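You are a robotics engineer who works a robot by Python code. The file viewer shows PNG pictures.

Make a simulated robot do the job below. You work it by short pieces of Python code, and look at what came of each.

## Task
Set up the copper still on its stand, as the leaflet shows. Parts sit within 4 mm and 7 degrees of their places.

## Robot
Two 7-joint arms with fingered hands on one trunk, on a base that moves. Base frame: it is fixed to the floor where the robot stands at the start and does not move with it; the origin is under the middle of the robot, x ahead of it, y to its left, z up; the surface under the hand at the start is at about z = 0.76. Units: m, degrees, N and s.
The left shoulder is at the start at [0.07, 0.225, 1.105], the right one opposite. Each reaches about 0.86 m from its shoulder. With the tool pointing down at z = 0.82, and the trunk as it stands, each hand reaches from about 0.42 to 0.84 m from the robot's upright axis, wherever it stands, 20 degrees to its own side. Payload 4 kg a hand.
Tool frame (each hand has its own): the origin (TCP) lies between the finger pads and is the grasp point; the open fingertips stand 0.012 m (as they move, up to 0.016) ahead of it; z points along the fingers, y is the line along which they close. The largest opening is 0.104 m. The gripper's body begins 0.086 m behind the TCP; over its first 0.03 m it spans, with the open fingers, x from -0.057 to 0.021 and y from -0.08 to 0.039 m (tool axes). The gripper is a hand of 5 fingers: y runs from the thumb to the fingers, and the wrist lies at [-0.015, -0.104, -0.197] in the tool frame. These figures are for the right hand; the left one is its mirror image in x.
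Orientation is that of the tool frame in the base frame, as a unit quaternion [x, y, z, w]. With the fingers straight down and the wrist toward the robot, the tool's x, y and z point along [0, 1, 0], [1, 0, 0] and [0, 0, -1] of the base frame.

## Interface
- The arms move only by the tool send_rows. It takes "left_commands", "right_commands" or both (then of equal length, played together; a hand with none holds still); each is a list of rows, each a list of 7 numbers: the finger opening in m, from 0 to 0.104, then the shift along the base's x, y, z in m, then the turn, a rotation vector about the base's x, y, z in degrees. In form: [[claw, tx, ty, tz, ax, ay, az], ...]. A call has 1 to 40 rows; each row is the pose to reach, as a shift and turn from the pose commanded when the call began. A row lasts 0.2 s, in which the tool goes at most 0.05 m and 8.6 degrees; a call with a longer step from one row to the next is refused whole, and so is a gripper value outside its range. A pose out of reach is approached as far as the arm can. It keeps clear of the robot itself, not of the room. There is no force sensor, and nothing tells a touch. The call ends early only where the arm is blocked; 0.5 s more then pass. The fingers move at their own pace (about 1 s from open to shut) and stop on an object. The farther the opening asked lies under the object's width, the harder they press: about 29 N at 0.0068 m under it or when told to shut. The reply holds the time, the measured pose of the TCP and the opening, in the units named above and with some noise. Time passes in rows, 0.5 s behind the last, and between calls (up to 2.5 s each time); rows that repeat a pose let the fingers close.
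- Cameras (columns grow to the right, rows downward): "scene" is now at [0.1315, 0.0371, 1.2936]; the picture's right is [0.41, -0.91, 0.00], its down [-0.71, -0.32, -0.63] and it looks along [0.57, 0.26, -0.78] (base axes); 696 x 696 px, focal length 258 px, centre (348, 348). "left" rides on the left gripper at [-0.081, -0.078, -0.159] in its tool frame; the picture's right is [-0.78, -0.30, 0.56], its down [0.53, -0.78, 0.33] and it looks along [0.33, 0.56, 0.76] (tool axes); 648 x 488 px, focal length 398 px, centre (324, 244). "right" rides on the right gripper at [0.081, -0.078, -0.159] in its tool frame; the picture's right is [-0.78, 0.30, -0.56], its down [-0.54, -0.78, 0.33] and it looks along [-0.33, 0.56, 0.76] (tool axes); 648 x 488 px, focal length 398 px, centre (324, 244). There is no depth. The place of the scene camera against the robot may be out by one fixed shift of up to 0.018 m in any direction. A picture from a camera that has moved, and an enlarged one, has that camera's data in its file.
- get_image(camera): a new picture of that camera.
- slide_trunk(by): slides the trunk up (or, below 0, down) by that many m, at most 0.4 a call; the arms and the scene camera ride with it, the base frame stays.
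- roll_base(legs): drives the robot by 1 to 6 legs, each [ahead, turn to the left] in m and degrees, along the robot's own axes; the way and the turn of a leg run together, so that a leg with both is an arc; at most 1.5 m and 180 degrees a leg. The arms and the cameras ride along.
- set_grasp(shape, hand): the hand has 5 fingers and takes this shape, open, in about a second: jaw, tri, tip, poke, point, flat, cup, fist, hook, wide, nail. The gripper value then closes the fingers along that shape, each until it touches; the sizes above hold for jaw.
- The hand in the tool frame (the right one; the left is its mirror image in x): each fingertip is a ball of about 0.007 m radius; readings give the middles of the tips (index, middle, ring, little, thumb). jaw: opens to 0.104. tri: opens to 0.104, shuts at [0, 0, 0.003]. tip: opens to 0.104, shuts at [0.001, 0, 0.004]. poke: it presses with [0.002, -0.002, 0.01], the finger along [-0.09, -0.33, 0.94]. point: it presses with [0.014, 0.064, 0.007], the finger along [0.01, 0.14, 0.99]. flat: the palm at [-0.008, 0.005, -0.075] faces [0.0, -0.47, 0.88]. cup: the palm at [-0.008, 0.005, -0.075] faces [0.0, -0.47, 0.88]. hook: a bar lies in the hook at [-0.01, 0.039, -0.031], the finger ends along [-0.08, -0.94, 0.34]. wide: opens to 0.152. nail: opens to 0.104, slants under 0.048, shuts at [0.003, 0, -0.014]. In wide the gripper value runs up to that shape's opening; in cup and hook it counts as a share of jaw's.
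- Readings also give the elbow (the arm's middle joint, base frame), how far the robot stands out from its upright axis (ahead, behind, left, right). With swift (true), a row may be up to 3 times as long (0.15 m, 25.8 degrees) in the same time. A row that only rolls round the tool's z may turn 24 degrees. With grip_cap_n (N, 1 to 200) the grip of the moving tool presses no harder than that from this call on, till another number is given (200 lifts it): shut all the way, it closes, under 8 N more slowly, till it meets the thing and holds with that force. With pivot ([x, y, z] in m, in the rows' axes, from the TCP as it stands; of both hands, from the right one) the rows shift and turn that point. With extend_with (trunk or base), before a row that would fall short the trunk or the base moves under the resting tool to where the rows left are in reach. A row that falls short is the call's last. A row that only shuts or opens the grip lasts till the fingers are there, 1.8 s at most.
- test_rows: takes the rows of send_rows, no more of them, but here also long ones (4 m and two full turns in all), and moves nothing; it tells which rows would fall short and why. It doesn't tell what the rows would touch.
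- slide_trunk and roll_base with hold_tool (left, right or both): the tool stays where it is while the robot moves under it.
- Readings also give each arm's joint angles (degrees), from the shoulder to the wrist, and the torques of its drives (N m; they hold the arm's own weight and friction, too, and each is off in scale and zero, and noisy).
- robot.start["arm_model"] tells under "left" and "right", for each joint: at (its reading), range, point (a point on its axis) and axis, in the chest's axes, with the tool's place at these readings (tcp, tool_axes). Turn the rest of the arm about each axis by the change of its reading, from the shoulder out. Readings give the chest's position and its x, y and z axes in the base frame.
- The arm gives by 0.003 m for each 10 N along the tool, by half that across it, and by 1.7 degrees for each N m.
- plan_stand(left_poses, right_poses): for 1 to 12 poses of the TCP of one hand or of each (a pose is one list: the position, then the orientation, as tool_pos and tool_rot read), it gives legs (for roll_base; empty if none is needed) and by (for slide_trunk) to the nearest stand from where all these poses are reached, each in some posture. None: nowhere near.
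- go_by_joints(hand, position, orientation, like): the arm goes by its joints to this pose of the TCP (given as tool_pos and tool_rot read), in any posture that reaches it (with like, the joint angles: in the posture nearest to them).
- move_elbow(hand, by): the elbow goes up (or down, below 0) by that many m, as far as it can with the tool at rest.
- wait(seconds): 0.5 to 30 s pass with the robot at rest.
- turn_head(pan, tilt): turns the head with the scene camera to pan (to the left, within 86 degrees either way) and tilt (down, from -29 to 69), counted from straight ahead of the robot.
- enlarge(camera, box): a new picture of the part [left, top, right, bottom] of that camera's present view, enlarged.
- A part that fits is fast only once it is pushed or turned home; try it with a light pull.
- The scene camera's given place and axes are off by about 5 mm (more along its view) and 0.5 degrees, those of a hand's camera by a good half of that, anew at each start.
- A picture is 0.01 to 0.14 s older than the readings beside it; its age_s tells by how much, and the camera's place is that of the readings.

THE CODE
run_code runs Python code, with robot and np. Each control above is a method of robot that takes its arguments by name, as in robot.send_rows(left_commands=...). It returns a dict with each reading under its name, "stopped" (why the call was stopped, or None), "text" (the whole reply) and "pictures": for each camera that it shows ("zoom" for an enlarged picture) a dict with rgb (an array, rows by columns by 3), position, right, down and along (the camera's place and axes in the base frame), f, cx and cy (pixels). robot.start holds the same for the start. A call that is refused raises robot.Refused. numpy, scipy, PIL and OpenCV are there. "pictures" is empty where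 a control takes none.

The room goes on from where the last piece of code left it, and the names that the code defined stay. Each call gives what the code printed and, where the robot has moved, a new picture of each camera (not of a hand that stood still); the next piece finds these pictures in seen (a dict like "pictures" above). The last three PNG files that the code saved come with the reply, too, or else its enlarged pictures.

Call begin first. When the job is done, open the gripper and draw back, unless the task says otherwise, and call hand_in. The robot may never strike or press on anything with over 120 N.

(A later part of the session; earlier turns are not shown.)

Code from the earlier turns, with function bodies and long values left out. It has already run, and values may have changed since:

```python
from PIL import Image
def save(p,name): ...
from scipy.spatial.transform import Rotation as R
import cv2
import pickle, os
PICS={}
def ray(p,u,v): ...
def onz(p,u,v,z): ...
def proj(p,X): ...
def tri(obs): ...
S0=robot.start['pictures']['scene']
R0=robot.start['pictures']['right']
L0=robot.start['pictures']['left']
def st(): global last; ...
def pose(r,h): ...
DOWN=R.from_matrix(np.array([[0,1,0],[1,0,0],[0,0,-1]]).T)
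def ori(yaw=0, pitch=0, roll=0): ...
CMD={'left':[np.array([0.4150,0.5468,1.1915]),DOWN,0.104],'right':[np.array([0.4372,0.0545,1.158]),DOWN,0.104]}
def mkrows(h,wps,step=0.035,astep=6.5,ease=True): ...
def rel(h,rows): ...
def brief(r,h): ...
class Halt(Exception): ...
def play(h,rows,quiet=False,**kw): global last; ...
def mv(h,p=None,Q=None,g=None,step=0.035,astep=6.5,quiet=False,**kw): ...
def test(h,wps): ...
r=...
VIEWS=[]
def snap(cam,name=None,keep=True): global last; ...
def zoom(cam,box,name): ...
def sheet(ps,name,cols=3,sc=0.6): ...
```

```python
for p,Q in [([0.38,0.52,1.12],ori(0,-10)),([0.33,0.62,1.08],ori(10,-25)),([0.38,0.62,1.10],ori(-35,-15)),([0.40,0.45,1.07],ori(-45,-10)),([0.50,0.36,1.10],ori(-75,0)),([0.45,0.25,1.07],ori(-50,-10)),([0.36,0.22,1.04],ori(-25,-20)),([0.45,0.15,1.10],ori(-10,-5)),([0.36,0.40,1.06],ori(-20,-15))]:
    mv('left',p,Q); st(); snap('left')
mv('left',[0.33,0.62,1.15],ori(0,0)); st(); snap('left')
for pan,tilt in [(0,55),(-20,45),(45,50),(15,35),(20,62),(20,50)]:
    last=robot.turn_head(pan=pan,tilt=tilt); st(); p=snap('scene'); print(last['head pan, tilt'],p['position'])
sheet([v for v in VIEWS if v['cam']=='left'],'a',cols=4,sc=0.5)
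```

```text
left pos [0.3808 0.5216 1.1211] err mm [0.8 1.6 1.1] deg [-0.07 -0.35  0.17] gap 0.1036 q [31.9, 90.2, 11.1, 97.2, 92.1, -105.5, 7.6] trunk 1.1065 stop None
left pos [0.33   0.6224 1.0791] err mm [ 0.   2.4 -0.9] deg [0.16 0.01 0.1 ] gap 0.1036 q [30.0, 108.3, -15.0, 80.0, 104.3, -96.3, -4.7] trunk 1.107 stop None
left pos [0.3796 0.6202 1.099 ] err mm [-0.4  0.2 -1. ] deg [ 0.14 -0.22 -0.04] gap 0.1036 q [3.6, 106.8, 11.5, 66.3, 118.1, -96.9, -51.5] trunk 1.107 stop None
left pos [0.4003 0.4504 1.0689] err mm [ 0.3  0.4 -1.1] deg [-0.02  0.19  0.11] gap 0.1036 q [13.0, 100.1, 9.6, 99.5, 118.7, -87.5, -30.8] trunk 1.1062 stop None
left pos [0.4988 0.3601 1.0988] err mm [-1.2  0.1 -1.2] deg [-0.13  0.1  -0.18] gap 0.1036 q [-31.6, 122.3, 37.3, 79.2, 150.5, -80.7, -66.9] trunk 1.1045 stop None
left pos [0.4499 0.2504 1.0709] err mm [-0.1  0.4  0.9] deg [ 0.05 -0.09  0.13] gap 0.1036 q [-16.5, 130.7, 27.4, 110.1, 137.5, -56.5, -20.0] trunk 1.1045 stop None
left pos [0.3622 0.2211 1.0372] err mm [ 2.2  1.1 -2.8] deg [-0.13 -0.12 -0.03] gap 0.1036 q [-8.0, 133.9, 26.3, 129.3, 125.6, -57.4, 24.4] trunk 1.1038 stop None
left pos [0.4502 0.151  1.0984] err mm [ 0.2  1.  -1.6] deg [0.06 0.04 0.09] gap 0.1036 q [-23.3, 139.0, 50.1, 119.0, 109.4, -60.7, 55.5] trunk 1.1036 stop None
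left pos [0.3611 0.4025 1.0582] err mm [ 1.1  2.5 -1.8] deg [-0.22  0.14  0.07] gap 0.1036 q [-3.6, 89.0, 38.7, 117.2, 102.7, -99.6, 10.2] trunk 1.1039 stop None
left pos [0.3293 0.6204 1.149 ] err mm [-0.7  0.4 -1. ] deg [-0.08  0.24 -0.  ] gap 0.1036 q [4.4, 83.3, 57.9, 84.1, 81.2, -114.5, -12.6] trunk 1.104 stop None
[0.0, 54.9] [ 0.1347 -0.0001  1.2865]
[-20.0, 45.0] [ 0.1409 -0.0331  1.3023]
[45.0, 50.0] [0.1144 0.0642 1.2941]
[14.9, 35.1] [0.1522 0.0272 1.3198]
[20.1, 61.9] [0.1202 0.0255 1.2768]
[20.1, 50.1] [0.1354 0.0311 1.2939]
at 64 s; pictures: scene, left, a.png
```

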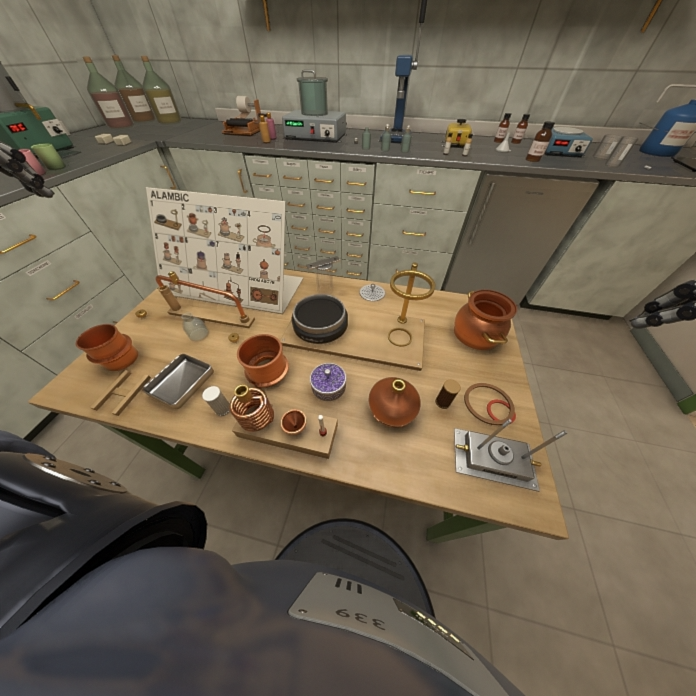

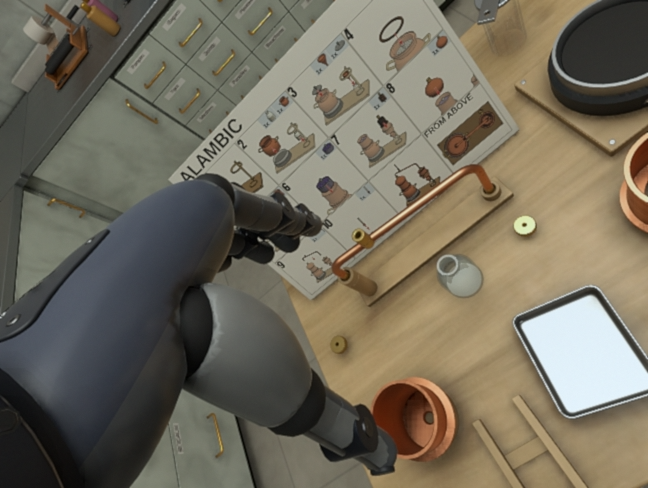

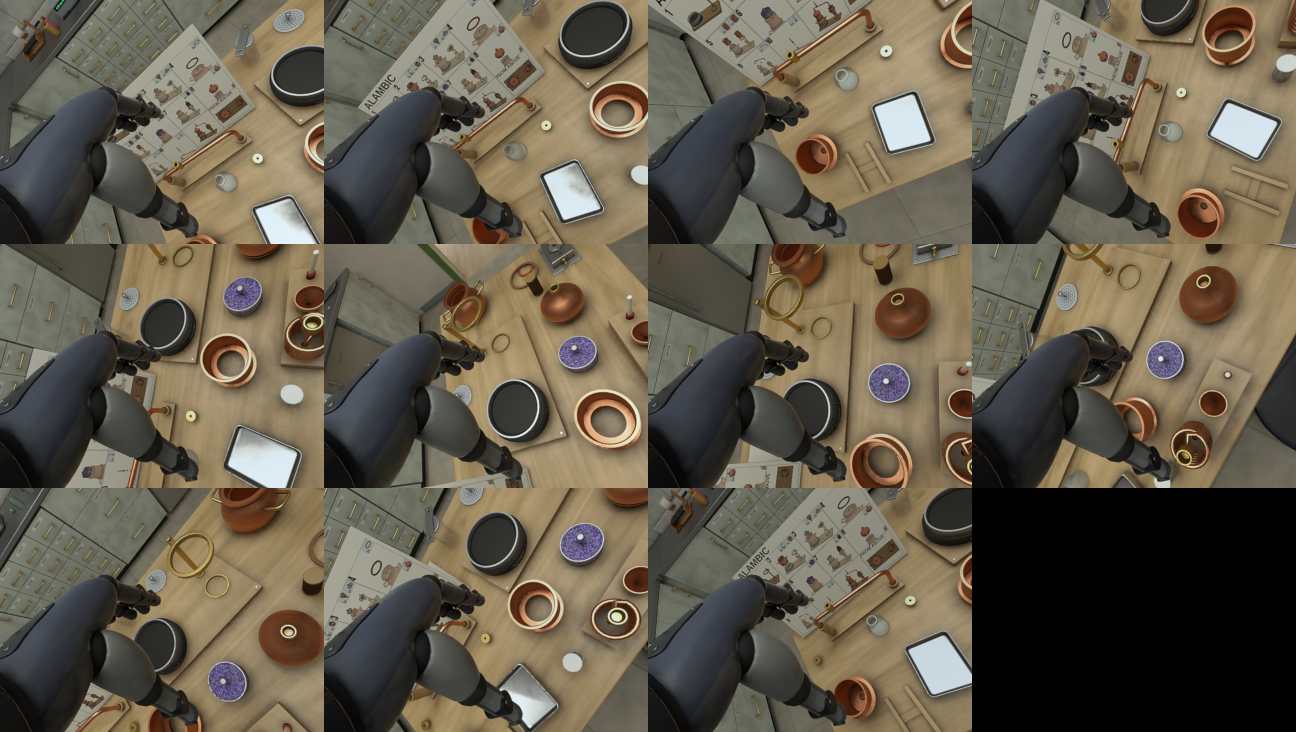

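```python
import time
t0=time.time()
for b in [[120,170,320,370],[280,230,480,430],[380,280,580,480],[180,290,380,490],[60,280,260,480],[220,60,460,300],[430,80,670,320]]:
    p=zoom('scene',b,'tmp'); VIEWS.append(p)
os.remove('tmp.png')
sift=cv2.SIFT_create(contrastThreshold=0.015)
def handmask(cam,shape):
    m=np.full(shape[:2],255,np.uint8)
    poly=np.array([[320,215],[360,175],[440,158],[545,210],[648,300],[648,488],[520,488],[450,385],[340,430],[275,470],[245,450],[270,390],[335,335],[400,270],[345,255]])
    if cam=='left': poly=np.array([[648-x,y+6] for x,y in poly])
    mm=np.zeros_like(m); cv2.fillPoly(mm,[poly.astype(np.int32)],255); mm=cv2.dilate(mm,np.ones((19,19),np.uint8))
    m[mm>0]=0; return m
def feats(p):
    if 'kp' in p: return
    g=cv2.cvtColor(p['rgb'],cv2.COLOR_RGB2GRAY)
    m=None
    if p['cam']!='scene' and p['f']<400: m=handmask(p['cam'],g.shape)
    elif p['cam']=='scene' and p['f']<270:
        m=np.full(g.shape,255,np.uint8); m[500:]=0; m[410:,:240]=0
    kp,de=sift.detectAndCompute(g,m)
    de=np.sqrt(de/(de.sum(1,keepdims=True)+1e-9))
    p['kp']=np.array([k.pt for k in kp])+0.5-0.25; p['de']=de.astype(np.float32); p['ks']=np.array([k.size for k in kp])
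for p in VIEWS: feats(p)
print([len(p['kp']) for p in VIEWS],time.time()-t0)
def Rc(p): return np.stack([p['right'],p['down'],p['along']],1)
def dirs(p,uv):
    d=np.c_[(uv[:,0]-p['cx'])/p['f'],(uv[:,1]-p['cy'])/p['f'],np.ones(len(uv))]@Rc(p).T
    return d/np.linalg.norm(d,axis=1,keepdims=True)
bf=cv2.BFMatcher()
MATCH={}
def match(i,j):
    a,b=VIEWS[i],VIEWS[j]
    ms=bf.knnMatch(a['de'],b['de'],k=2)
    ms=np.array([(m.queryIdx,m.trainIdx) for m,n in ms if m.distance<0.75*n.distance]).reshape(-1,2)
    return ms
for i in range(len(VIEWS)):
    for j in range(i+1,len(VIEWS)):
        MATCH[i,j]=match(i,j)
print(sum(len(m) for m in MATCH.values()),time.time()-t0, os.cpu_count())
```

```text
[569, 1260, 1943, 538, 389, 592, 740, 582, 460, 278, 756, 1878, 1009, 766, 795, 705, 707, 781, 740, 901, 887, 1264, 1793, 1721, 1955, 1886, 1744, 1827, 1901, 1329, 792, 1370, 1160, 1728, 846] 19.109005451202393
36040 58.42836093902588 2
at 64 s; pictures: 111_zoom.png, 112_zoom.png, 113_zoom.png
```

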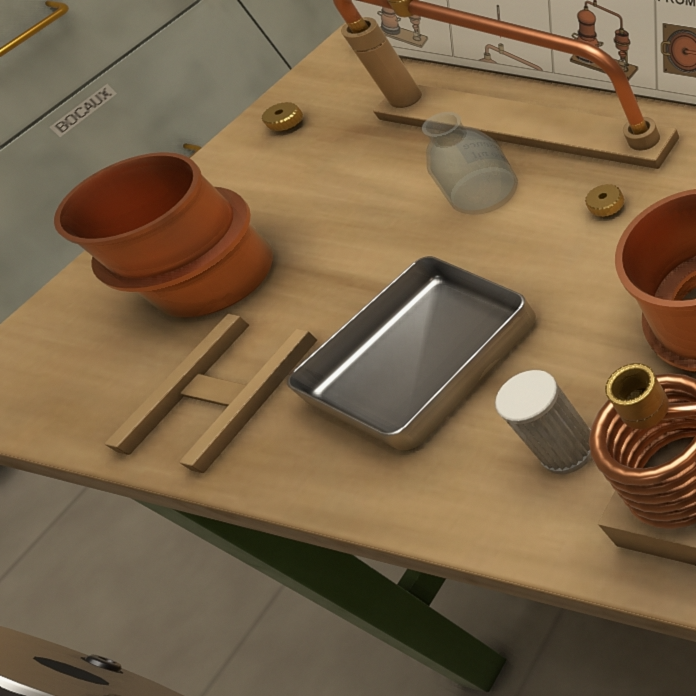

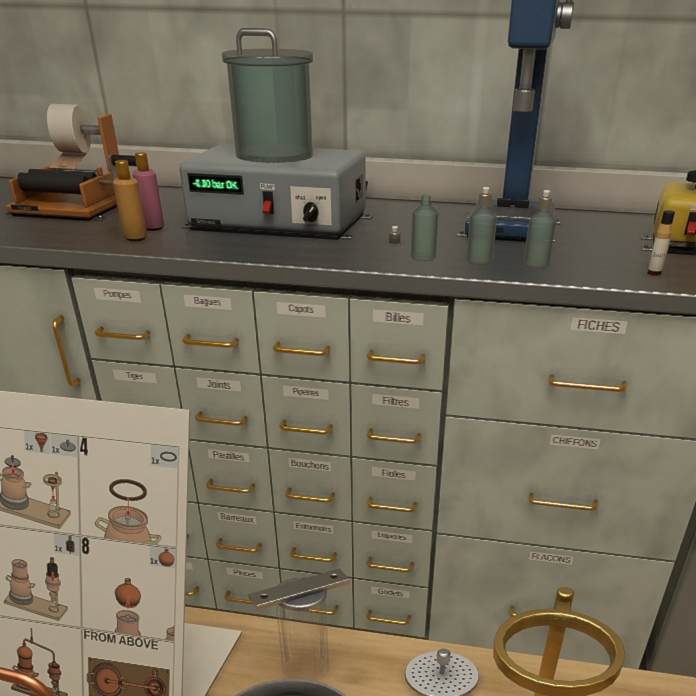

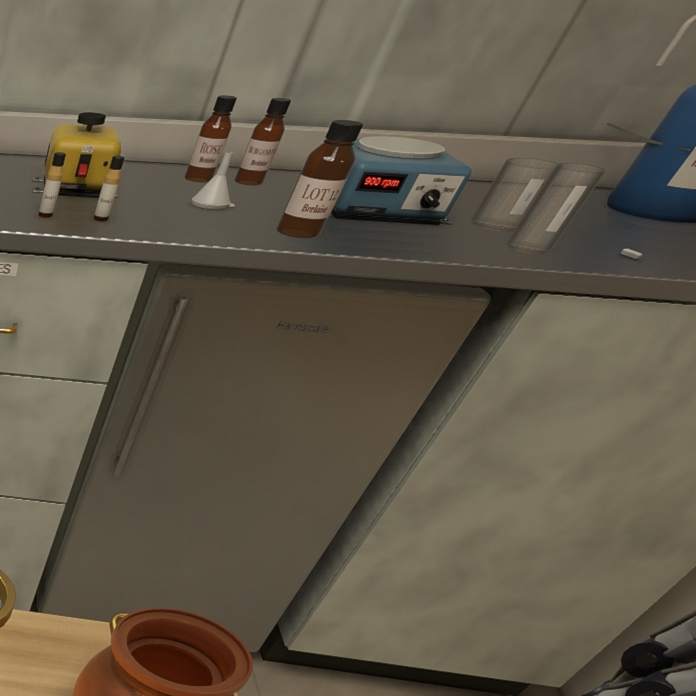

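```python
from scipy.optimize import least_squares
t0=time.time()
CI={'left':0,'right':1,'scene':2}
def corr(p,x,dv=None):
    k=CI[p['cam']]; M=Rc(p); 
    U,_,Vt=np.linalg.svd(M); M=U@Vt
    o=np.array(p['position'])+M@x[6*k+3:6*k+6]
    if k==2: o=o+np.array(p['rd']['chest axes']).T@x[18:21]
    M=M@R.from_rotvec(x[6*k:6*k+3]).as_matrix()
    if dv is not None:
        M=R.from_rotvec(dv[:3]).as_matrix()@M; o=o+dv[3:]
    return o,M
def nrm(p,uv):
    d=np.c_[(uv[:,0]-p['cx'])/p['f'],(uv[:,1]-p['cy'])/p['f'],np.ones(len(uv))]; return d/np.linalg.norm(d,axis=1,keepdims=True)
I=[];J=[];A=[];B=[];KA=[];KB=[]
for (i,j),m in MATCH.items():
    if len(m)<4: continue
    a,b=VIEWS[i],VIEWS[j]
    I+= [i]*len(m);J+=[j]*len(m);A.append(nrm(a,a['kp'][m[:,0]]));B.append(nrm(b,b['kp'][m[:,1]]));KA+=list(m[:,0]);KB+=list(m[:,1])
I=np.array(I);J=np.array(J);A=np.vstack(A);B=np.vstack(B);KA=np.array(KA);KB=np.array(KB)
def epi(x,sel):
    cs=[corr(p,x) for p in VIEWS]; O=np.array([c[0] for c in cs]);M=np.array([c[1] for c in cs])
    a=np.einsum('nij,nj->ni',M[I[sel]],A[sel]);b=np.einsum('nij,nj->ni',M[J[sel]],B[sel]);t=O[J[sel]]-O[I[sel]]
    n1=np.cross(t,a);n2=np.cross(t,b)
    e=(n1*b).sum(1)/np.sqrt((n1**2).sum(1)+(n2**2).sum(1)+1e-12)
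    c=np.cross(a,b); s1=(n2*c).sum(1)/((c*c).sum(1)+1e-12); s2=(n1*c).sum(1)/((c*c).sum(1)+1e-12)
    return e,s1,s2,np.linalg.norm(t,axis=1)
x=np.zeros(21); al=np.arange(len(I))
e,s1,s2,bl=epi(x,al)
sig=np.array(([np.radians(.4)]*3+[.004]*3)*2+[np.radians(.6)]*3+[.006]*3+[.012]*3)
sel=al[(abs(e)<0.03)&(s1>0.15)&(s2>0.15)&(s1<4)&(s2<4)&(bl>0.08)]; print(len(sel))
for sc in [0.005,0.002,0.001]:
    f=lambda x: np.r_[epi(x,sel)[0]/sc,x/sig*0.5]
    x=least_squares(f,x,loss='cauchy',x_scale=sig,max_nfev=15).x
    e=epi(x,sel)[0]; print(sc,np.median(abs(e))*400,(abs(e)<0.002).mean())
for k in range(3): print(np.degrees(x[6*k:6*k+3]),x[6*k+3:6*k+6]*1000)
print(x[18:]*1000,time.time()-t0)
```

```text
11183
0.005 0.3079279427477384 0.7841366359653045
0.002 0.30086903685155747 0.7831530000894215
0.001 0.2933213867866841 0.7796655638021998
[ 0.082  -0.3345  0.0106] [ 1.6476 -0.9436 -1.7206]
[ 0.0257  0.157  -0.3949] [-2.1946  2.9669 -7.2243]
[ 0.2546  0.2522 -0.2423] [ 1.2583  0.3172 10.036 ]
[-3.2652  8.1623  8.1311] 5.3585662841796875
at 64 s; pictures: none, as the robot has not moved
```

```python
t0=time.time()
e,s1,s2,bl=epi(x,al)
good=al[((abs(e)<0.003)&(s1>0.15)&(s2>0.15)&(s1<4)&(s2<4)&(bl>0.06))]
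par={}
def find(a):
    while par.setdefault(a,a)!=a:
        par[a]=par[par[a]]; a=par[a]
    return a
for g in good: par[find((I[g],KA[g]))]=find((J[g],KB[g]))
tr={}
for a in list(par): tr.setdefault(find(a),[]).append(a)
cs=[corr(p,x) for p in VIEWS]
def tri_rays(os_,ds):
    Am=np.zeros((3,3));b=np.zeros(3)
    for o,d in zip(os_,ds):
        M=np.eye(3)-np.outer(d,d);Am+=M;b+=M@o
    return np.linalg.solve(Am+1e-9*np.eye(3),b)
PT=[];OB=[]
for t in tr.values():
    t=list({v:k for v,k in t}.items())
    while len(t)>=3:
        os_=np.array([cs[v][0] for v,k in t]);ds=np.array([cs[v][1]@nrm(VIEWS[v],VIEWS[v]['kp'][[k]])[0] for v,k in t])
        X=tri_rays(os_,ds); u=X-os_; u/=np.linalg.norm(u,axis=1,keepdims=True); er=np.linalg.norm(u-ds,axis=1)
        if er.max()<0.006:
            if np.ptp(os_,axis=0).max()>0.1 and np.linalg.norm(X)<5:
                for v,k in t: OB.append((v,len(PT),*VIEWS[v]['kp'][k],VIEWS[v]['ks'][k]))
                PT.append(X)
            break
        t.pop(int(er.argmax()))
PT=np.array(PT);OB=np.array(OB); print(len(PT),len(OB),np.bincount(OB[:,0].astype(int)))
def BA(x,PT,OB,VS,sv=(np.radians(0.06),0.0004),iters=12):
    nv=len(VS); vi=OB[:,0].astype(int);pi=OB[:,1].astype(int);uv=OB[:,2:4]
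    F=np.array([p['f'] for p in VS])[vi];C=np.array([[p['cx'],p['cy']] for p in VS])[vi]
    w0=1/(0.3+0.05*OB[:,4])
    th=np.r_[x,np.zeros(6*nv)]; ps=np.r_[sig,np.tile([sv[0]]*3+[sv[1]]*3,nv)]; P=PT.copy()
    def res(th,P):
        cs=[corr(p,th[:21],th[21+6*i:27+6*i]) for i,p in enumerate(VS)];O=np.array([c[0] for c in cs]);M=np.array([c[1] for c in cs])
        Y=np.einsum('nji,nj->ni',M[vi],P[pi]-O[vi]); return Y[:,:2]/Y[:,2:]*F[:,None]+C-uv
    import scipy.sparse as sp
    for it in range(iters):
        r0=res(th,P); n=np.linalg.norm(r0,axis=1)*w0; w=w0/np.sqrt(1+(n/1.5)**2)
        Jc=np.zeros((len(OB),2,len(th)))
        for k in range(21):
            t=th.copy();t[k]+=1e-6;Jc[:,:,k]=(res(t,P)-r0)/1e-6
        for k in range(6):
            t=th.copy();t[21+k::6]+=1e-6;Jc[np.arange(len(OB)),:,21+6*vi+k]=(res(t,P)-r0)/1e-6
        Jp=np.stack([(res(th,P+1e-6*np.eye(3)[k])-r0)/1e-6 for k in range(3)],-1)
        Jc*=w[:,None,None];Jp*=w[:,None,None];rw=(r0*w[:,None]).ravel()
        Jc=Jc.reshape(-1,len(th))
        rows_=np.repeat(np.arange(2*len(OB)),3);cols=(np.repeat(pi,2)[:,None]*3+np.arange(3)).ravel()
        Js=sp.csr_matrix((Jp.ravel(),(rows_,cols)),shape=(2*len(OB),3*len(P)))
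        V=np.zeros((len(P),3,3));np.add.at(V,pi,np.einsum('nij,nik->njk',Jp,Jp));Vi=sp.block_diag(list(np.linalg.inv(V+1e-2*np.eye(3)))).tocsr()
        W=Js.T@Jc; gp=Js.T@rw; H=Jc.T@Jc+np.diag(1/ps**2)-W.T@(Vi@W); g=Jc.T@rw+th/ps**2-W.T@(Vi@gp)
        d=-np.linalg.solve(H,g); th+=d; P+=(-Vi@(gp+W@d)).reshape(-1,3)
    r0=res(th,P); print('med px',np.median(np.linalg.norm(r0,axis=1)))
    return th,P,np.sqrt(np.diag(np.linalg.inv(H)))
th,P,sd=BA(x,PT,OB,VIEWS,iters=8)
for k in range(3): print(np.degrees(th[6*k:6*k+3]),th[6*k+3:6*k+6]*1000,'sd',np.degrees(sd[6*k:6*k+3]),sd[6*k+3:6*k+6]*1000)
print(th[18:21]*1000,sd[18:21]*1000,time.time()-t0)
dv=th[21:].reshape(-1,6)
for p,d in zip(VIEWS,dv): print(p['cam'],np.round(np.degrees(d[:3]),2),np.round(d[3:]*1000,1))
```

```text
1188 6009 [140 365 215  70  58 127 132 117 131  22 122 236 334 108 230 153 112 185 166 221 235 367 245 151 228 221 209 220 243 152  28 148  32 245  41]
med px 0.20896871316793397
[-0.0146 -0.2411 -0.0201] [ 0.2305 -1.9554 -1.8614] sd [0.0393 0.0369 0.0362] [0.465  0.3455 0.6578]
[-0.0005  0.0497 -0.4171] [-0.9415  2.2413 -6.5327] sd [0.042  0.0421 0.0378] [0.5218 0.3903 0.6569]
[ 0.1213  0.1719 -0.2499] [ 2.3808 -0.7911 10.4847] sd [0.04   0.0357 0.0337] [0.551  0.9462 1.0602]
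[-3.5021  7.9539 10.0586] [0.7132 0.6536 1.4931] 4.158100605010986
right [-0.01  0.    0.06] [-0.  -0.3 -0.3]
left [-0.03  0.03 -0.05] [ 0.2 -0.1 -0.2]
scene [-0.01  0.01 -0.  ] [0.1 0.1 0. ]
right [ 0.    0.   -0.01] [-0.1 -0.  -0. ]
right [-0.02 -0.04 -0.06] [ 0.7 -0.1 -0. ]
right [-0.01  0.01  0.01] [-0.1  0.1  0.1]
right [ 0.08  0.02 -0.05] [0.1 0.6 0.5]
right [-0.04  0.09 -0.03] [-0.5  0.1 -0.2]
right [-0.01 -0.01  0.03] [ 0.3  0.  -0.3]
right [-0.    0.04  0.05] [-0.4  0.1  0.2]
right [ 0.01 -0.03  0.02] [-0.8 -0.3 -0. ]
scene [-0.  0.  0.] [-0.  -0.   0.1]
left [-0.06 -0.08 -0.02] [ 0.1 -0.4 -0.1]
left [-0.01  0.03  0.04] [-0.2 -0.  -0.1]
left [ 0.04 -0.02  0.  ] [0.1 0.2 0.2]
left [ 0.   -0.01 -0.12] [ 0.2 -0.3  0.3]
left [-0.   -0.02  0.04] [ 0.2  0.3 -0.3]
left [ 0.06 -0.04  0.03] [-0.   0.3 -0.2]
left [-0.05  0.04  0.01] [-0.1 -0.1  0.1]
left [-0.04  0.    0.04] [ 1.1 -0.3 -0.4]
left [ 0.03 -0.02  0.01] [-0.4  0.2  0.9]
left [ 0.03 -0.02  0.03] [-0.3 -0.1 -0. ]
scene [-0.    0.   -0.01] [ 0.1  0.2 -0.2]
scene [ 0.01  0.01 -0.  ] [-0.1 -0.1  0.1]
scene [ 0.01 -0.01 -0.  ] [-0.  -0.1 -0.2]
scene [0.02 0.02 0.01] [ 0.2 -0.   0.1]
scene [-0.02 -0.01  0.01] [-0.1 -0.1 -0. ]
scene [-0.01  0.01  0.01] [0.1 0.  0.2]
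scene [ 0.01  0.01 -0.  ] [ 0.  -0.1 -0.1]
scene [-0.01 -0.01  0.01] [-0.1 -0.   0. ]
scene [ 0.01 -0.   -0.  ] [-0.   0.   0.1]
scene [ 0.   -0.01  0.01] [-0.  -0.1 -0.1]
scene [-0.   -0.01 -0.01] [-0.   0.2 -0.1]
scene [ 0. -0. -0.] [ 0.  -0.  -0.1]
scene [ 0.01  0.   -0.01] [-0.   0.1 -0. ]
at 64 s; pictures: none, as the robot has not moved
```

```python
XC=th[:21].copy()
def cal(p,dv=None):
    if p.get('cal'): return p
    o,M=corr(p,XC,dv); q=dict(p); q.update(position=o,right=M[:,0],down=M[:,1],along=M[:,2],cal=True); return q
CV=[cal(p,d) for p,d in zip(VIEWS,dv)]
for n in PICS:
    if 'cam' not in PICS[n]:
        PICS[n]=dict(PICS[n]); PICS[n]['cam']='scene'; PICS[n]['rd']={'chest axes':np.eye(3)}
    PICS[n]=cal(PICS[n])
R0=CV[0]; S0=CV[2]
L0=dict(robot.start['pictures']['left']);L0['cam']='left';L0=cal(L0)
print(tri([(PICS['s_ring'],479,386),(R0,261,215)]), tri([(PICS['s_ring'],447,649),(R0,228,306)]), tri([(PICS['s_col'],302,335),(L0,497,271)]))
print(tri([(PICS['s_ring'],193,154),(R0,196,108),(L0,488,21)]))
m=(P[:,0]>0.2)&(P[:,0]<0.9)&(P[:,1]>-0.3)&(P[:,1]<0.8)&(P[:,2]>0.7)&(P[:,2]<0.82)
h,b=np.histogram(P[m,2],bins=np.arange(0.7,0.82,0.002)); print([(round(bb,3),hh) for bb,hh in zip(b,h) if hh])
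m2=m&(P[:,2]<0.765); print(P[m2])
def snap(cam,name=None):
    r=robot.get_image(camera=cam); p=dict(r['pictures'][cam]); p['cam']=cam
    p['rd']={k:v for k,v in last.items() if k not in('pictures','text')}; p=cal(p)
    if name: save(p,name+'.png'); PICS[name]=p
    return p
def zoom(cam,box,name=None):
    r=robot.enlarge(camera=cam,box=[int(round(b)) for b in box]); p=dict(r['pictures']['zoom']); p['cam']=cam
    p['rd']={k:v for k,v in last.items() if k not in('pictures','text')}; p=cal(p)
    if name: save(p,name+'.png'); PICS[name]=p
    return p
def zat(cam,X,half,name=None,base=None):
    """enlarge around the 3D point X, half = half width in m"""
    b=base or snap(cam); u,v=proj(b,X); d=(np.array(X)-b['position'])@b['along']; H,W=b['rgb'].shape[:2]
    w=max(half/d*b['f'],W/12); hh=w*H/W
    w=min(w,W/2);hh=min(hh,H/2)
    u=np.clip(u,w,W-w);v=np.clip(v,hh,H-hh)
    return zoom(cam,[u-w,v-hh,u+w,v+hh],name)
```

```text
(array([0.7306, 0.0221, 0.7695]), [0.0010181997412711749, 0.0010181997412711144]) (array([0.5622, 0.0029, 0.7771]), [6.056360457375553e-05, 6.0563604573690125e-05]) (array([0.5167, 0.3606, 0.7762]), [0.0004640958303545667, 0.0004640958303547953])
(array([0.8137, 0.1989, 0.7923]), [0.00035824116038135634, 0.0013931579782818736, 0.0015772543903416556])
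[(np.float64(0.706), np.int64(1)), (np.float64(0.714), np.int64(1)), (np.float64(0.722), np.int64(2)), (np.float64(0.734), np.int64(1)), (np.float64(0.748), np.int64(2)), (np.float64(0.75), np.int64(3)), (np.float64(0.752), np.int64(3)), (np.float64(0.754), np.int64(3)), (np.float64(0.756), np.int64(4)), (np.float64(0.758), np.int64(12)), (np.float64(0.76), np.int64(34)), (np.float64(0.762), np.int64(19)), (np.float64(0.764), np.int64(24)), (np.float64(0.766), np.int64(13)), (np.float64(0.768), np.int64(10)), (np.float64(0.77), np.int64(6)), (np.float64(0.772), np.int64(13)), (np.float64(0.774), np.int64(17)), (np.float64(0.776), np.int64(14)), (np.float64(0.778), np.int64(5)), (np.float64(0.78), np.int64(6)), (np.float64(0.782), np.int64(5)), (np.float64(0.784), np.int64(10)), (np.float64(0.786), np.int64(9)), (np.float64(0.788), np.int64(5)), (np.float64(0.79), np.int64(3)), (np.float64(0.792), np.int64(3)), (np.float64(0.794), np.int64(6)), (np.float64(0.796), np.int64(16)), (np.float64(0.798), np.int64(192)), (np.float64(0.8), np.int64(7)), (np.float64(0.802), np.int64(4)), (np.float64(0.804), np.int64(11)), (np.float64(0.806), np.int64(7)), (np.float64(0.808), np.int64(3)), (np.float64(0.81), np.int64(9)), (np.float64(0.812), np.int64(4)), (np.float64(0.814), np.int64(6)), (np.float64(0.816), np.int64(4))]
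[[ 0.7785  0.029   0.7616]
 [ 0.7788  0.0289  0.7612]
 [ 0.5457 -0.1169  0.7644]
 [ 0.8264  0.173   0.763 ]
 [ 0.5447  0.0055  0.7636]
 [ 0.7811  0.0006  0.7613]
 [ 0.7798  0.0153  0.7602]
 [ 0.496   0.1001  0.7597]
 [ 0.496   0.1001  0.7597]
 [ 0.5358  0.0628  0.7637]
 [ 0.8177  0.2996  0.7611]
 [ 0.476   0.1199  0.7645]
 [ 0.5597 -0.0276  0.7614]
 [ 0.7598  0.2167  0.763 ]
 [ 0.7921  0.1756  0.7648]
 [ 0.6351 -0.006   0.7579]
 [ 0.7972  0.1507  0.7585]
 [ 0.7412  0.4293  0.7619]
 [ 0.5509  0.5054  0.7533]
 [ 0.3495  0.6601  0.7585]
 [ 0.4488  0.5751  0.7606]
 [ 0.5259  0.4767  0.7518]
 [ 0.3702  0.5661  0.7549]
 [ 0.402   0.5328  0.7547]
 [ 0.5704  0.3681  0.7224]
 [ 0.4503  0.5628  0.7588]
 [ 0.7957  0.2012  0.7615]
 [ 0.792   0.1942  0.7647]
 [ 0.7867  0.1707  0.7631]
 [ 0.5778  0.3912  0.7627]
 [ 0.8162  0.2013  0.7611]
 [ 0.8025  0.2204  0.7571]
 [ 0.8005  0.3474  0.7348]
 [ 0.5094 -0.1298  0.7635]
 [ 0.5461 -0.1755  0.7545]
 [ 0.5304 -0.2127  0.7625]
 [ 0.4829  0.1452  0.7614]
 [ 0.3009 -0.0842  0.7615]
 [ 0.5829 -0.0542  0.7616]
 [ 0.5604  0.2058  0.7632]
 [ 0.6016 -0.2313  0.761 ]
 [ 0.5472  0.2748  0.7488]
 [ 0.3856 -0.0282  0.7153]
 [ 0.4922 -0.1531  0.7636]
 [ 0.6001 -0.0201  0.7612]
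 [ 0.6506 -0.0112  0.758 ]
 [ 0.5046 -0.1928  0.761 ]
 [ 0.7209 -0.0343  0.7646]
 [ 0.8136  0.0341  0.765 ]
 [ 0.8219  0.0181  0.7599]
 [ 0.8057 -0.0283  0.761 ]
 [ 0.5956 -0.1865  0.761 ]
 [ 0.5847 -0.0469  0.7569]
 [ 0.3434 -0.1141  0.7649]
 [ 0.563  -0.2079  0.7643]
 [ 0.6018 -0.232   0.7612]
 [ 0.636  -0.2504  0.7582]
 [ 0.4843  0.1368  0.7606]
 [ 0.5309 -0.1556  0.7602]
 [ 0.8313  0.0229  0.7518]
 [ 0.4912  0.1341  0.7606]
 [ 0.3492  0.0879  0.7624]
 [ 0.5798 -0.0122  0.7634]
 [ 0.4323  0.2951  0.7647]
 [ 0.4865 -0.1041  0.7515]
 [ 0.5137 -0.1617  0.76  ]
 [ 0.5702  0.1953  0.7644]
 [ 0.5689 -0.144   0.764 ]
 [ 0.4908 -0.1161  0.761 ]
 [ 0.4938  0.1115  0.7616]
 [ 0.4938  0.1114  0.7616]
 [ 0.4835  0.119   0.7609]
 [ 0.5652  0.4892  0.7639]
 [ 0.3221  0.0719  0.7606]
 [ 0.2927  0.0769  0.762 ]
 [ 0.3975  0.2996  0.7585]
 [ 0.2929  0.0761  0.7632]
 [ 0.3076  0.0846  0.7615]
 [ 0.312   0.0443  0.7591]
 [ 0.5897 -0.2609  0.7589]
 [ 0.3171  0.0234  0.7614]
 [ 0.546  -0.0038  0.7526]
 [ 0.3511  0.6336  0.7625]
 [ 0.3784  0.6044  0.7561]
 [ 0.6806  0.3929  0.7645]
 [ 0.5076  0.3387  0.7632]
 [ 0.3477  0.6711  0.7622]
 [ 0.4371  0.1922  0.7079]
 [ 0.4909  0.1381  0.7609]
 [ 0.4923  0.1275  0.761 ]
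 [ 0.8484  0.198   0.7229]
 [ 0.3172  0.0234  0.7618]
 [ 0.4412  0.5788  0.7603]
 [ 0.6586  0.0003  0.7599]
 [ 0.6549 -0.0598  0.7535]
 [ 0.5002  0.7427  0.763 ]
 [ 0.5928 -0.0407  0.7486]]
at 64 s; pictures: none, as the robot has not moved
```

```python
from scipy.ndimage import map_coordinates, gaussian_filter
def circ(c,n=72,a0=0,a1=360):
    t=np.radians(np.linspace(a0,a1,n,endpoint=(a1-a0)<360)); return np.c_[c[0]+c[3]*np.cos(t),c[1]+c[3]*np.sin(t),np.full(n,c[2])]
def circ_on(p,pts,z):
    X=np.array([onz(p,u,v,z) for u,v in pts]); Am=np.c_[2*X[:,:2],np.ones(len(X))]; s=np.linalg.lstsq(Am,(X[:,:2]**2).sum(1),rcond=None)[0]
    return np.array([s[0],s[1],z,np.sqrt(s[2]+s[0]**2+s[1]**2)])
def prep(p):
    if 'gr' not in p:
        im=p['rgb'].astype(np.float32)
        p['gr']=(np.stack([gaussian_filter(im[...,k],0.7,order=(0,1)) for k in range(3)]),np.stack([gaussian_filter(im[...,k],0.7,order=(1,0)) for k in range(3)]))
        p['mask']=handmask(p['cam'],im.shape) if (p['cam']!='scene' and p['f']<400) else np.full(im.shape[:2],255,np.uint8)
def visible(p,uv):
    H,W=p['rgb'].shape[:2]; ok=(uv[:,0]>4)&(uv[:,0]<W-4)&(uv[:,1]>4)&(uv[:,1]<H-4)
    ok[ok]=p['mask'][uv[ok,1].astype(int),uv[ok,0].astype(int)]>0; return ok
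def edge(p,uv,n):
    gx,gy=p['gr']; co=[uv[...,1]-0.5,uv[...,0]-0.5]
    return np.sqrt(sum((map_coordinates(gx[k],co,order=1)*n[...,0]+map_coordinates(gy[k],co,order=1)*n[...,1])**2 for k in range(3)))
def cnorm(p,c,n=72):
    uv=proj(p,circ(c,n)); t=np.roll(uv,-1,0)-np.roll(uv,1,0); t/=np.linalg.norm(t,axis=1,keepdims=True); return uv,np.c_[t[:,1],-t[:,0]]
def score(c,ps):
    s=[]
    for p in ps:
        prep(p)
        if (np.array(c[:3])-p['position'])@p['along']<0.1: continue
        uv,n=cnorm(p,c); ok=visible(p,uv)
        if ok.sum()>30: s.append(np.sqrt(edge(p,uv[ok],n[ok])).mean())
    return np.mean(s) if s else 0
HV=[p for p in CV if p['cam']!='scene']
def scanz(p,pts,z0,z1,ps=None):
    zs=np.arange(z0,z1,0.001); sc=[score(circ_on(p,pts,z),ps or HV) for z in zs]; return circ_on(p,pts,zs[int(np.argmax(sc))])
def refine(c,ps,w=0.0012,fix={},it=3,wt=None):
    c=np.array(c,float)
    for k,v in fix.items(): c[k]=v
    free=[k for k in range(4) if k not in fix]
    for _ in range(it):
        ob=[]
        for p in ps:
            prep(p); d=(c[:3]-p['position'])@p['along']
            if d<0.08: continue
            uv,n=cnorm(p,c); ok=visible(p,uv)
            if ok.sum()<15: continue
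            wp=max(w*p['f']/d,1.2); s=np.linspace(-wp,wp,25)
            E=edge(p,uv[ok,None]+s[None,:,None]*n[ok,None],np.repeat(n[ok,None],25,1)); k=E.argmax(1); g=(k>0)&(k<24)&(E.max(1)>2.5)
            idx=np.where(ok)[0][g]; ob.append((p,idx,uv[idx]+s[k[g],None]*n[idx],n[idx],1/(0.00025*p['f']/d+0.3)))
        def f(v):
            cc=c.copy();cc[free]=v; X=circ(cc)
            return np.concatenate([((proj(p,X[idx])-t)*n).sum(1)*ww for p,idx,t,n,ww in ob])
        s=least_squares(f,c[free],loss='cauchy',x_scale=0.001); c[free]=s.x
    return c
def draw(p,cs=(),pts=(),lines=(),crop=None,size=400):
    im=p['rgb'].copy(); o=np.zeros(2); k=1
    if crop is not None:
        X,half=crop; u,v=proj(p,X); d=(np.array(X)-p['position'])@p['along']; w=half/d*p['f']; k=size/(2*w); o=np.array([u-w,v-w])
        im=cv2.warpAffine(im,np.array([[k,0,(0.5-o[0])*k-0.5],[0,k,(0.5-o[1])*k-0.5]]),(size,size),flags=cv2.INTER_CUBIC)
    T=lambda X:np.round((((proj(p,X)-o)*k)-0.5)*16).astype(np.int32)
    cols=[(0,255,0),(0,255,255),(255,0,255),(255,255,0),(60,120,255),(255,255,255)]
    for i,c in enumerate(cs):
        for q in T(circ(c,60)): cv2.circle(im,tuple(int(a) for a in q),12,cols[i%6],-1,cv2.LINE_AA,4)
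    for X in pts: cv2.circle(im,tuple(int(a) for a in T(X)),36,(255,0,0),-1,cv2.LINE_AA,4)
    for L in lines: cv2.polylines(im,[T(np.array(L))],False,(0,255,0),1,cv2.LINE_AA,4)
    return im
def seeing(X,ps,n=8):
    o=[]
    for p in ps:
        prep(p)
        if (np.array(X)-p['position'])@p['along']>0.1 and visible(p,proj(p,np.array(X)+np.array([[0,0,0],[.02,0,0],[-.02,0,0],[0,.02,0],[0,-.02,0]]))).all(): o.append(p)
    o.sort(key=lambda p:np.linalg.norm(np.array(X)-p['position'])/p['f']); return o[:n]
C={}
def auto(name,pic,pts,z0,z1):
    c=scanz(PICS[pic],pts,z0,z1); c2=refine(c,HV+[PICS[pic]],w=0.001); C[name]=c2; print(name,c,c2)
auto('heat_o','s_col',[(367,190),(520,74),(677,195),(530,285),(420,256),(420,110)],0.79,0.84)
auto('heat_i','s_col',[(375,190),(520,80),(668,195),(530,277),(425,250)],0.79,0.84)
auto('col_o','s_col',[(29,412),(190,294),(295,380),(140,492),(75,335),(240,460)],0.80,0.88)
auto('bask_o','s_col',[(449,585),(555,489),(662,585),(560,670),(480,520)],0.78,0.82)
auto('sring_o','s_ring',[(267,475),(335,421),(417,480),(350,531),(290,512)],0.77,0.80)
auto('uring_o','s_ring',[(306,145),(430,71),(585,170),(460,237),(350,207)],0.9,1.0)
auto('sieve','s_ring',[(110,200),(170,152),(263,203),(190,249),(135,235)],0.755,0.775)
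auto('pot_o','s_pot',[(242,185),(345,125),(549,255),(450,311),(300,262),(470,165)],0.84,0.92)
auto('gask_o','s_rings',[(240,235),(345,158),(549,330),(450,416),(300,360),(470,205)],0.76,0.775)
auto('funnel','s_holder',[(339,400),(420,331),(487,392),(410,467),(360,355)],0.79,0.84)
auto('coil_s','s_holder',[(81,200),(125,162),(163,192),(118,230)],0.84,0.92)
auto('cup_o','s_cup',[(59,230),(225,126),(291,160),(135,267),(120,158),(230,235)],0.81,0.88)
```

```text
heat_o [0.6072 0.2897 0.827  0.0697] [0.6055 0.2904 0.829  0.07  ]
heat_i [0.6057 0.2899 0.829  0.0659] [0.6057 0.2904 0.8292 0.0659]
col_o [0.42   0.3518 0.846  0.0494] [0.4199 0.3525 0.846  0.0501]
bask_o [0.4326 0.1922 0.8    0.0411] [0.4324 0.1927 0.7998 0.041 ]
sring_o [0.6355 0.0679 0.78   0.0335] [0.6344 0.0674 0.7819 0.0328]
uring_o [0.6365 0.0686 0.954  0.0496] [0.6346 0.0674 0.9556 0.049 ]
sieve [0.8112 0.1979 0.765  0.0417] [0.8119 0.1978 0.7651 0.0413]
pot_o [ 0.7364 -0.1294  0.874   0.0562] [ 0.7371 -0.1308  0.8731  0.056 ]
gask_o [ 0.5169 -0.1677  0.768   0.0531] [ 0.5167 -0.1685  0.767   0.0534]
funnel [0.3038 0.2092 0.823  0.0241] [0.3037 0.2094 0.8228 0.0241]
coil_s [0.2934 0.2903 0.907  0.0119] [0.2933 0.2907 0.9064 0.0116]
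cup_o [0.3212 0.7264 0.851  0.0409] [0.3211 0.7262 0.8516 0.0409]
at 64 s; pictures: none, as the robot has not moved
```

```python
def multi(X,half,name,cs=(),pts=(),lines=(),ps=None,n=8,size=330,cols=4):
    vs=ps or seeing(X,CV,n); sheet([draw(p,cs,pts,lines,crop=(X,half),size=size) for p in vs],name,cols=cols,sc=1); return vs
v1=multi([0.737,-0.131,0.82],0.11,'a',[C['pot_o']])
v2=multi([0.43,0.04,0.80],0.09,'b')
v3=multi([0.466,0.60,0.80],0.06,'c')
```

```text
at 64 s; pictures: a.png, b.png, c.png
```

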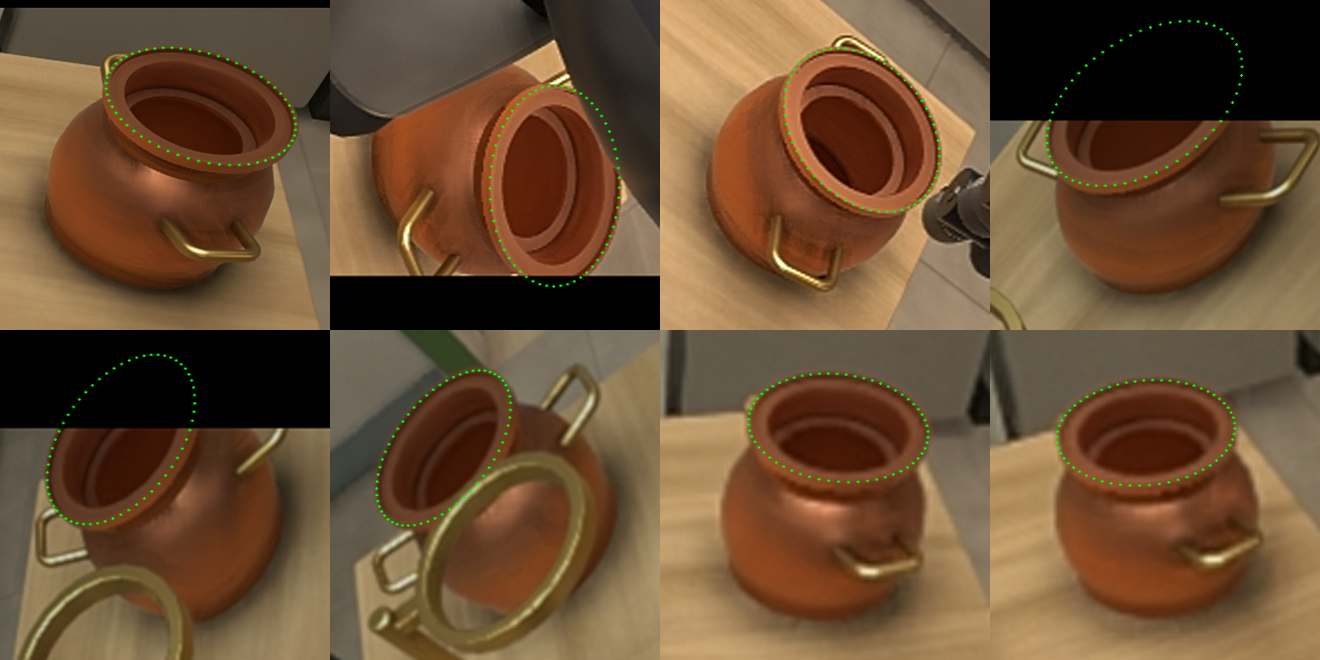

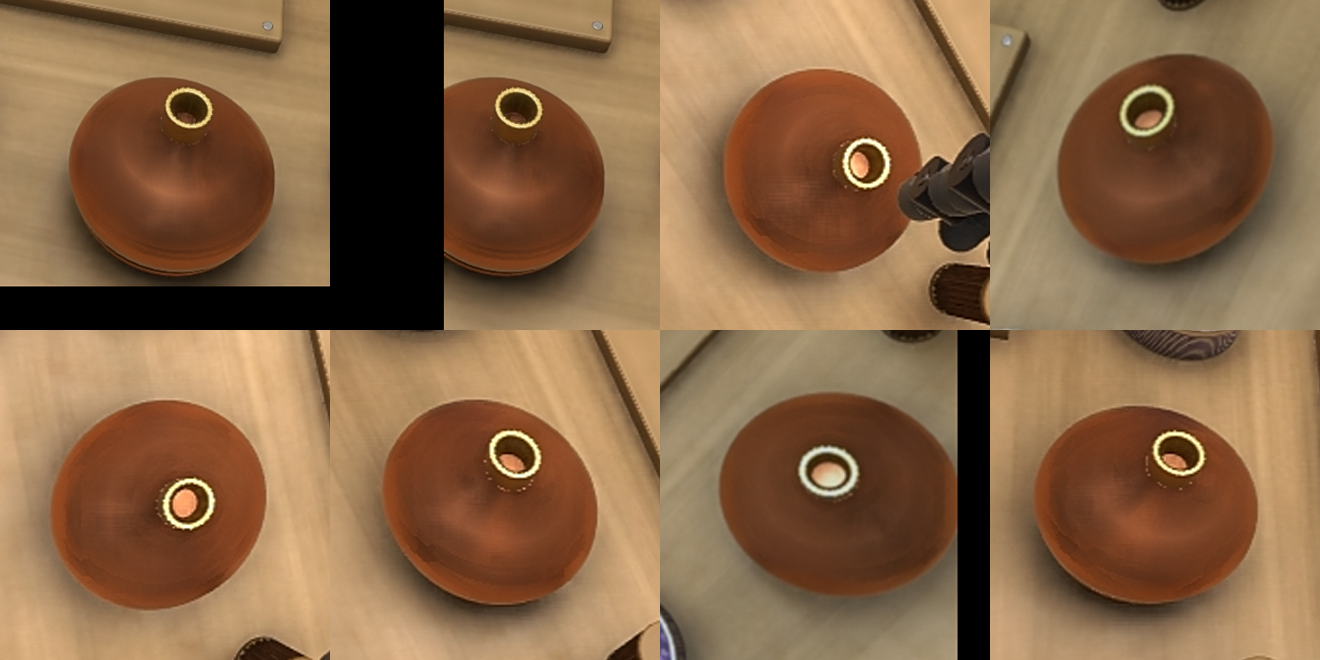

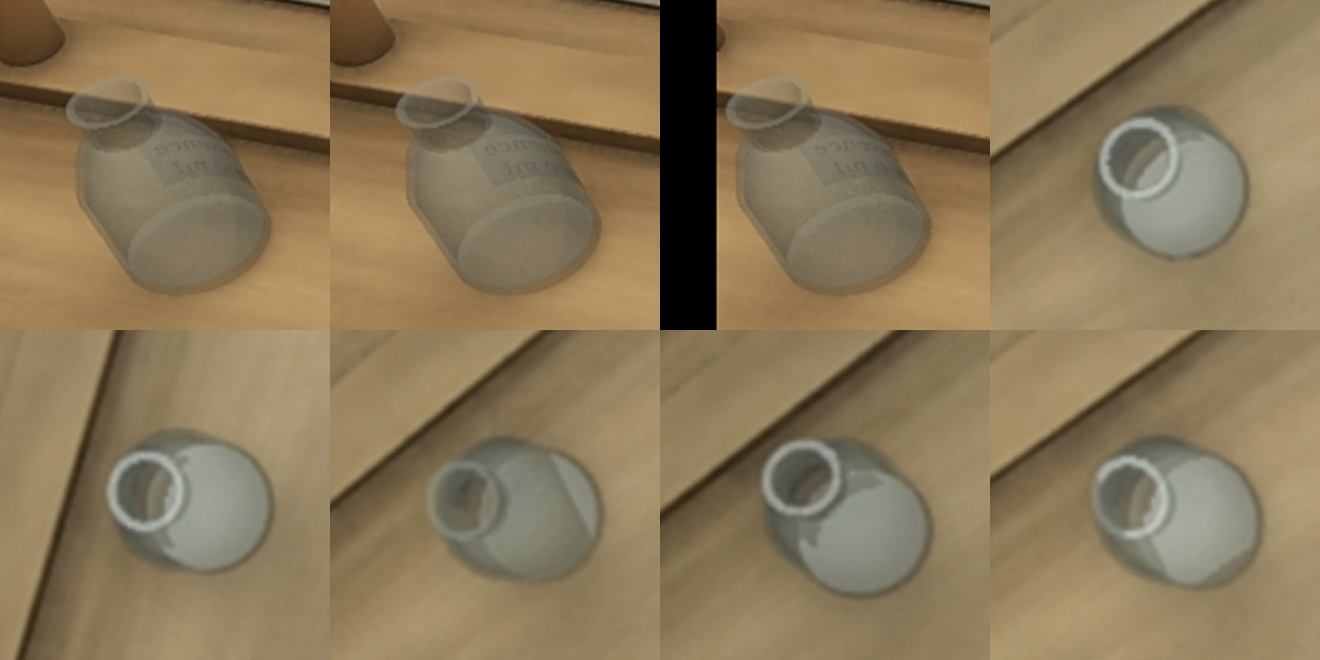

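```python
def unsheet(vs,X,half,u,v,size=330,cols=4):
    k=int(v//size)*cols+int(u//size); p=vs[k]; u%=size; v%=size
    uu,vv=proj(p,X); d=(np.array(X)-p['position'])@p['along']; w=half/d*p['f']
    return p,uu-w+u*2*w/size,vv-w+v*2*w/size
def tris(vs,X,half,pts,**k):
    Y,e=tri([unsheet(vs,X,half,u,v,**k) for u,v in pts]); print(Y,np.round(np.array(e)*1000,1)); return Y
Y=tris(v2,[0.43,0.04,0.80],0.09,[(189,107),(866,163),(1147,110),(189,503),(514,453),(828,470),(1177,453)])
C['onion_s']=refine([*Y,0.0118],HV+v2[:2],w=0.001); print(C['onion_s'])
Y=tris(v3,[0.466,0.60,0.80],0.06,[(108,102),(1139,157),(146,490),(463,499),(801,477),(1130,496)])
C['bot_m']=refine([*Y,0.0135],v3,w=0.001); print(C['bot_m'])
C['bot_b']=refine([*C['bot_m'][:2],0.762,0.025],v3[3:],w=0.0015,fix={0:C['bot_m'][0],1:C['bot_m'][1],2:0.762}); print(C['bot_b'])
X=[0.737,-0.131,0.82]
hA=tris(v1,X,0.11,[(191,254),(403,238),(780,270),(1314,135),(581,370)][:3])
hB=tris(v1,X,0.11,[(255,254),(830,286)])
v1=multi([0.53,0.62,0.83],0.15,'a',size=440,n=6,cols=3)
v2=multi([0.31,0.15,0.82],0.05,'b')
v3=multi([0.295,0.29,0.85],0.07,'c')
```

```text
[0.4295 0.0364 0.8612] [0.4 0.4 0.2 0.3 0.7 0.8 0.9]
[0.4299 0.0364 0.8604 0.0117]
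[0.4606 0.5991 0.8363] [0.4 0.4 0.2 0.2 0.3 0.2]
[0.4606 0.5995 0.8361 0.0136]
[0.4606 0.5995 0.762  0.0256]
[ 0.6472 -0.147   0.8295] [2.9 0.6 2.7]
[ 0.6589 -0.1793  0.8324] [0.2 0.2]
at 64 s; pictures: a.png, b.png, c.png
```

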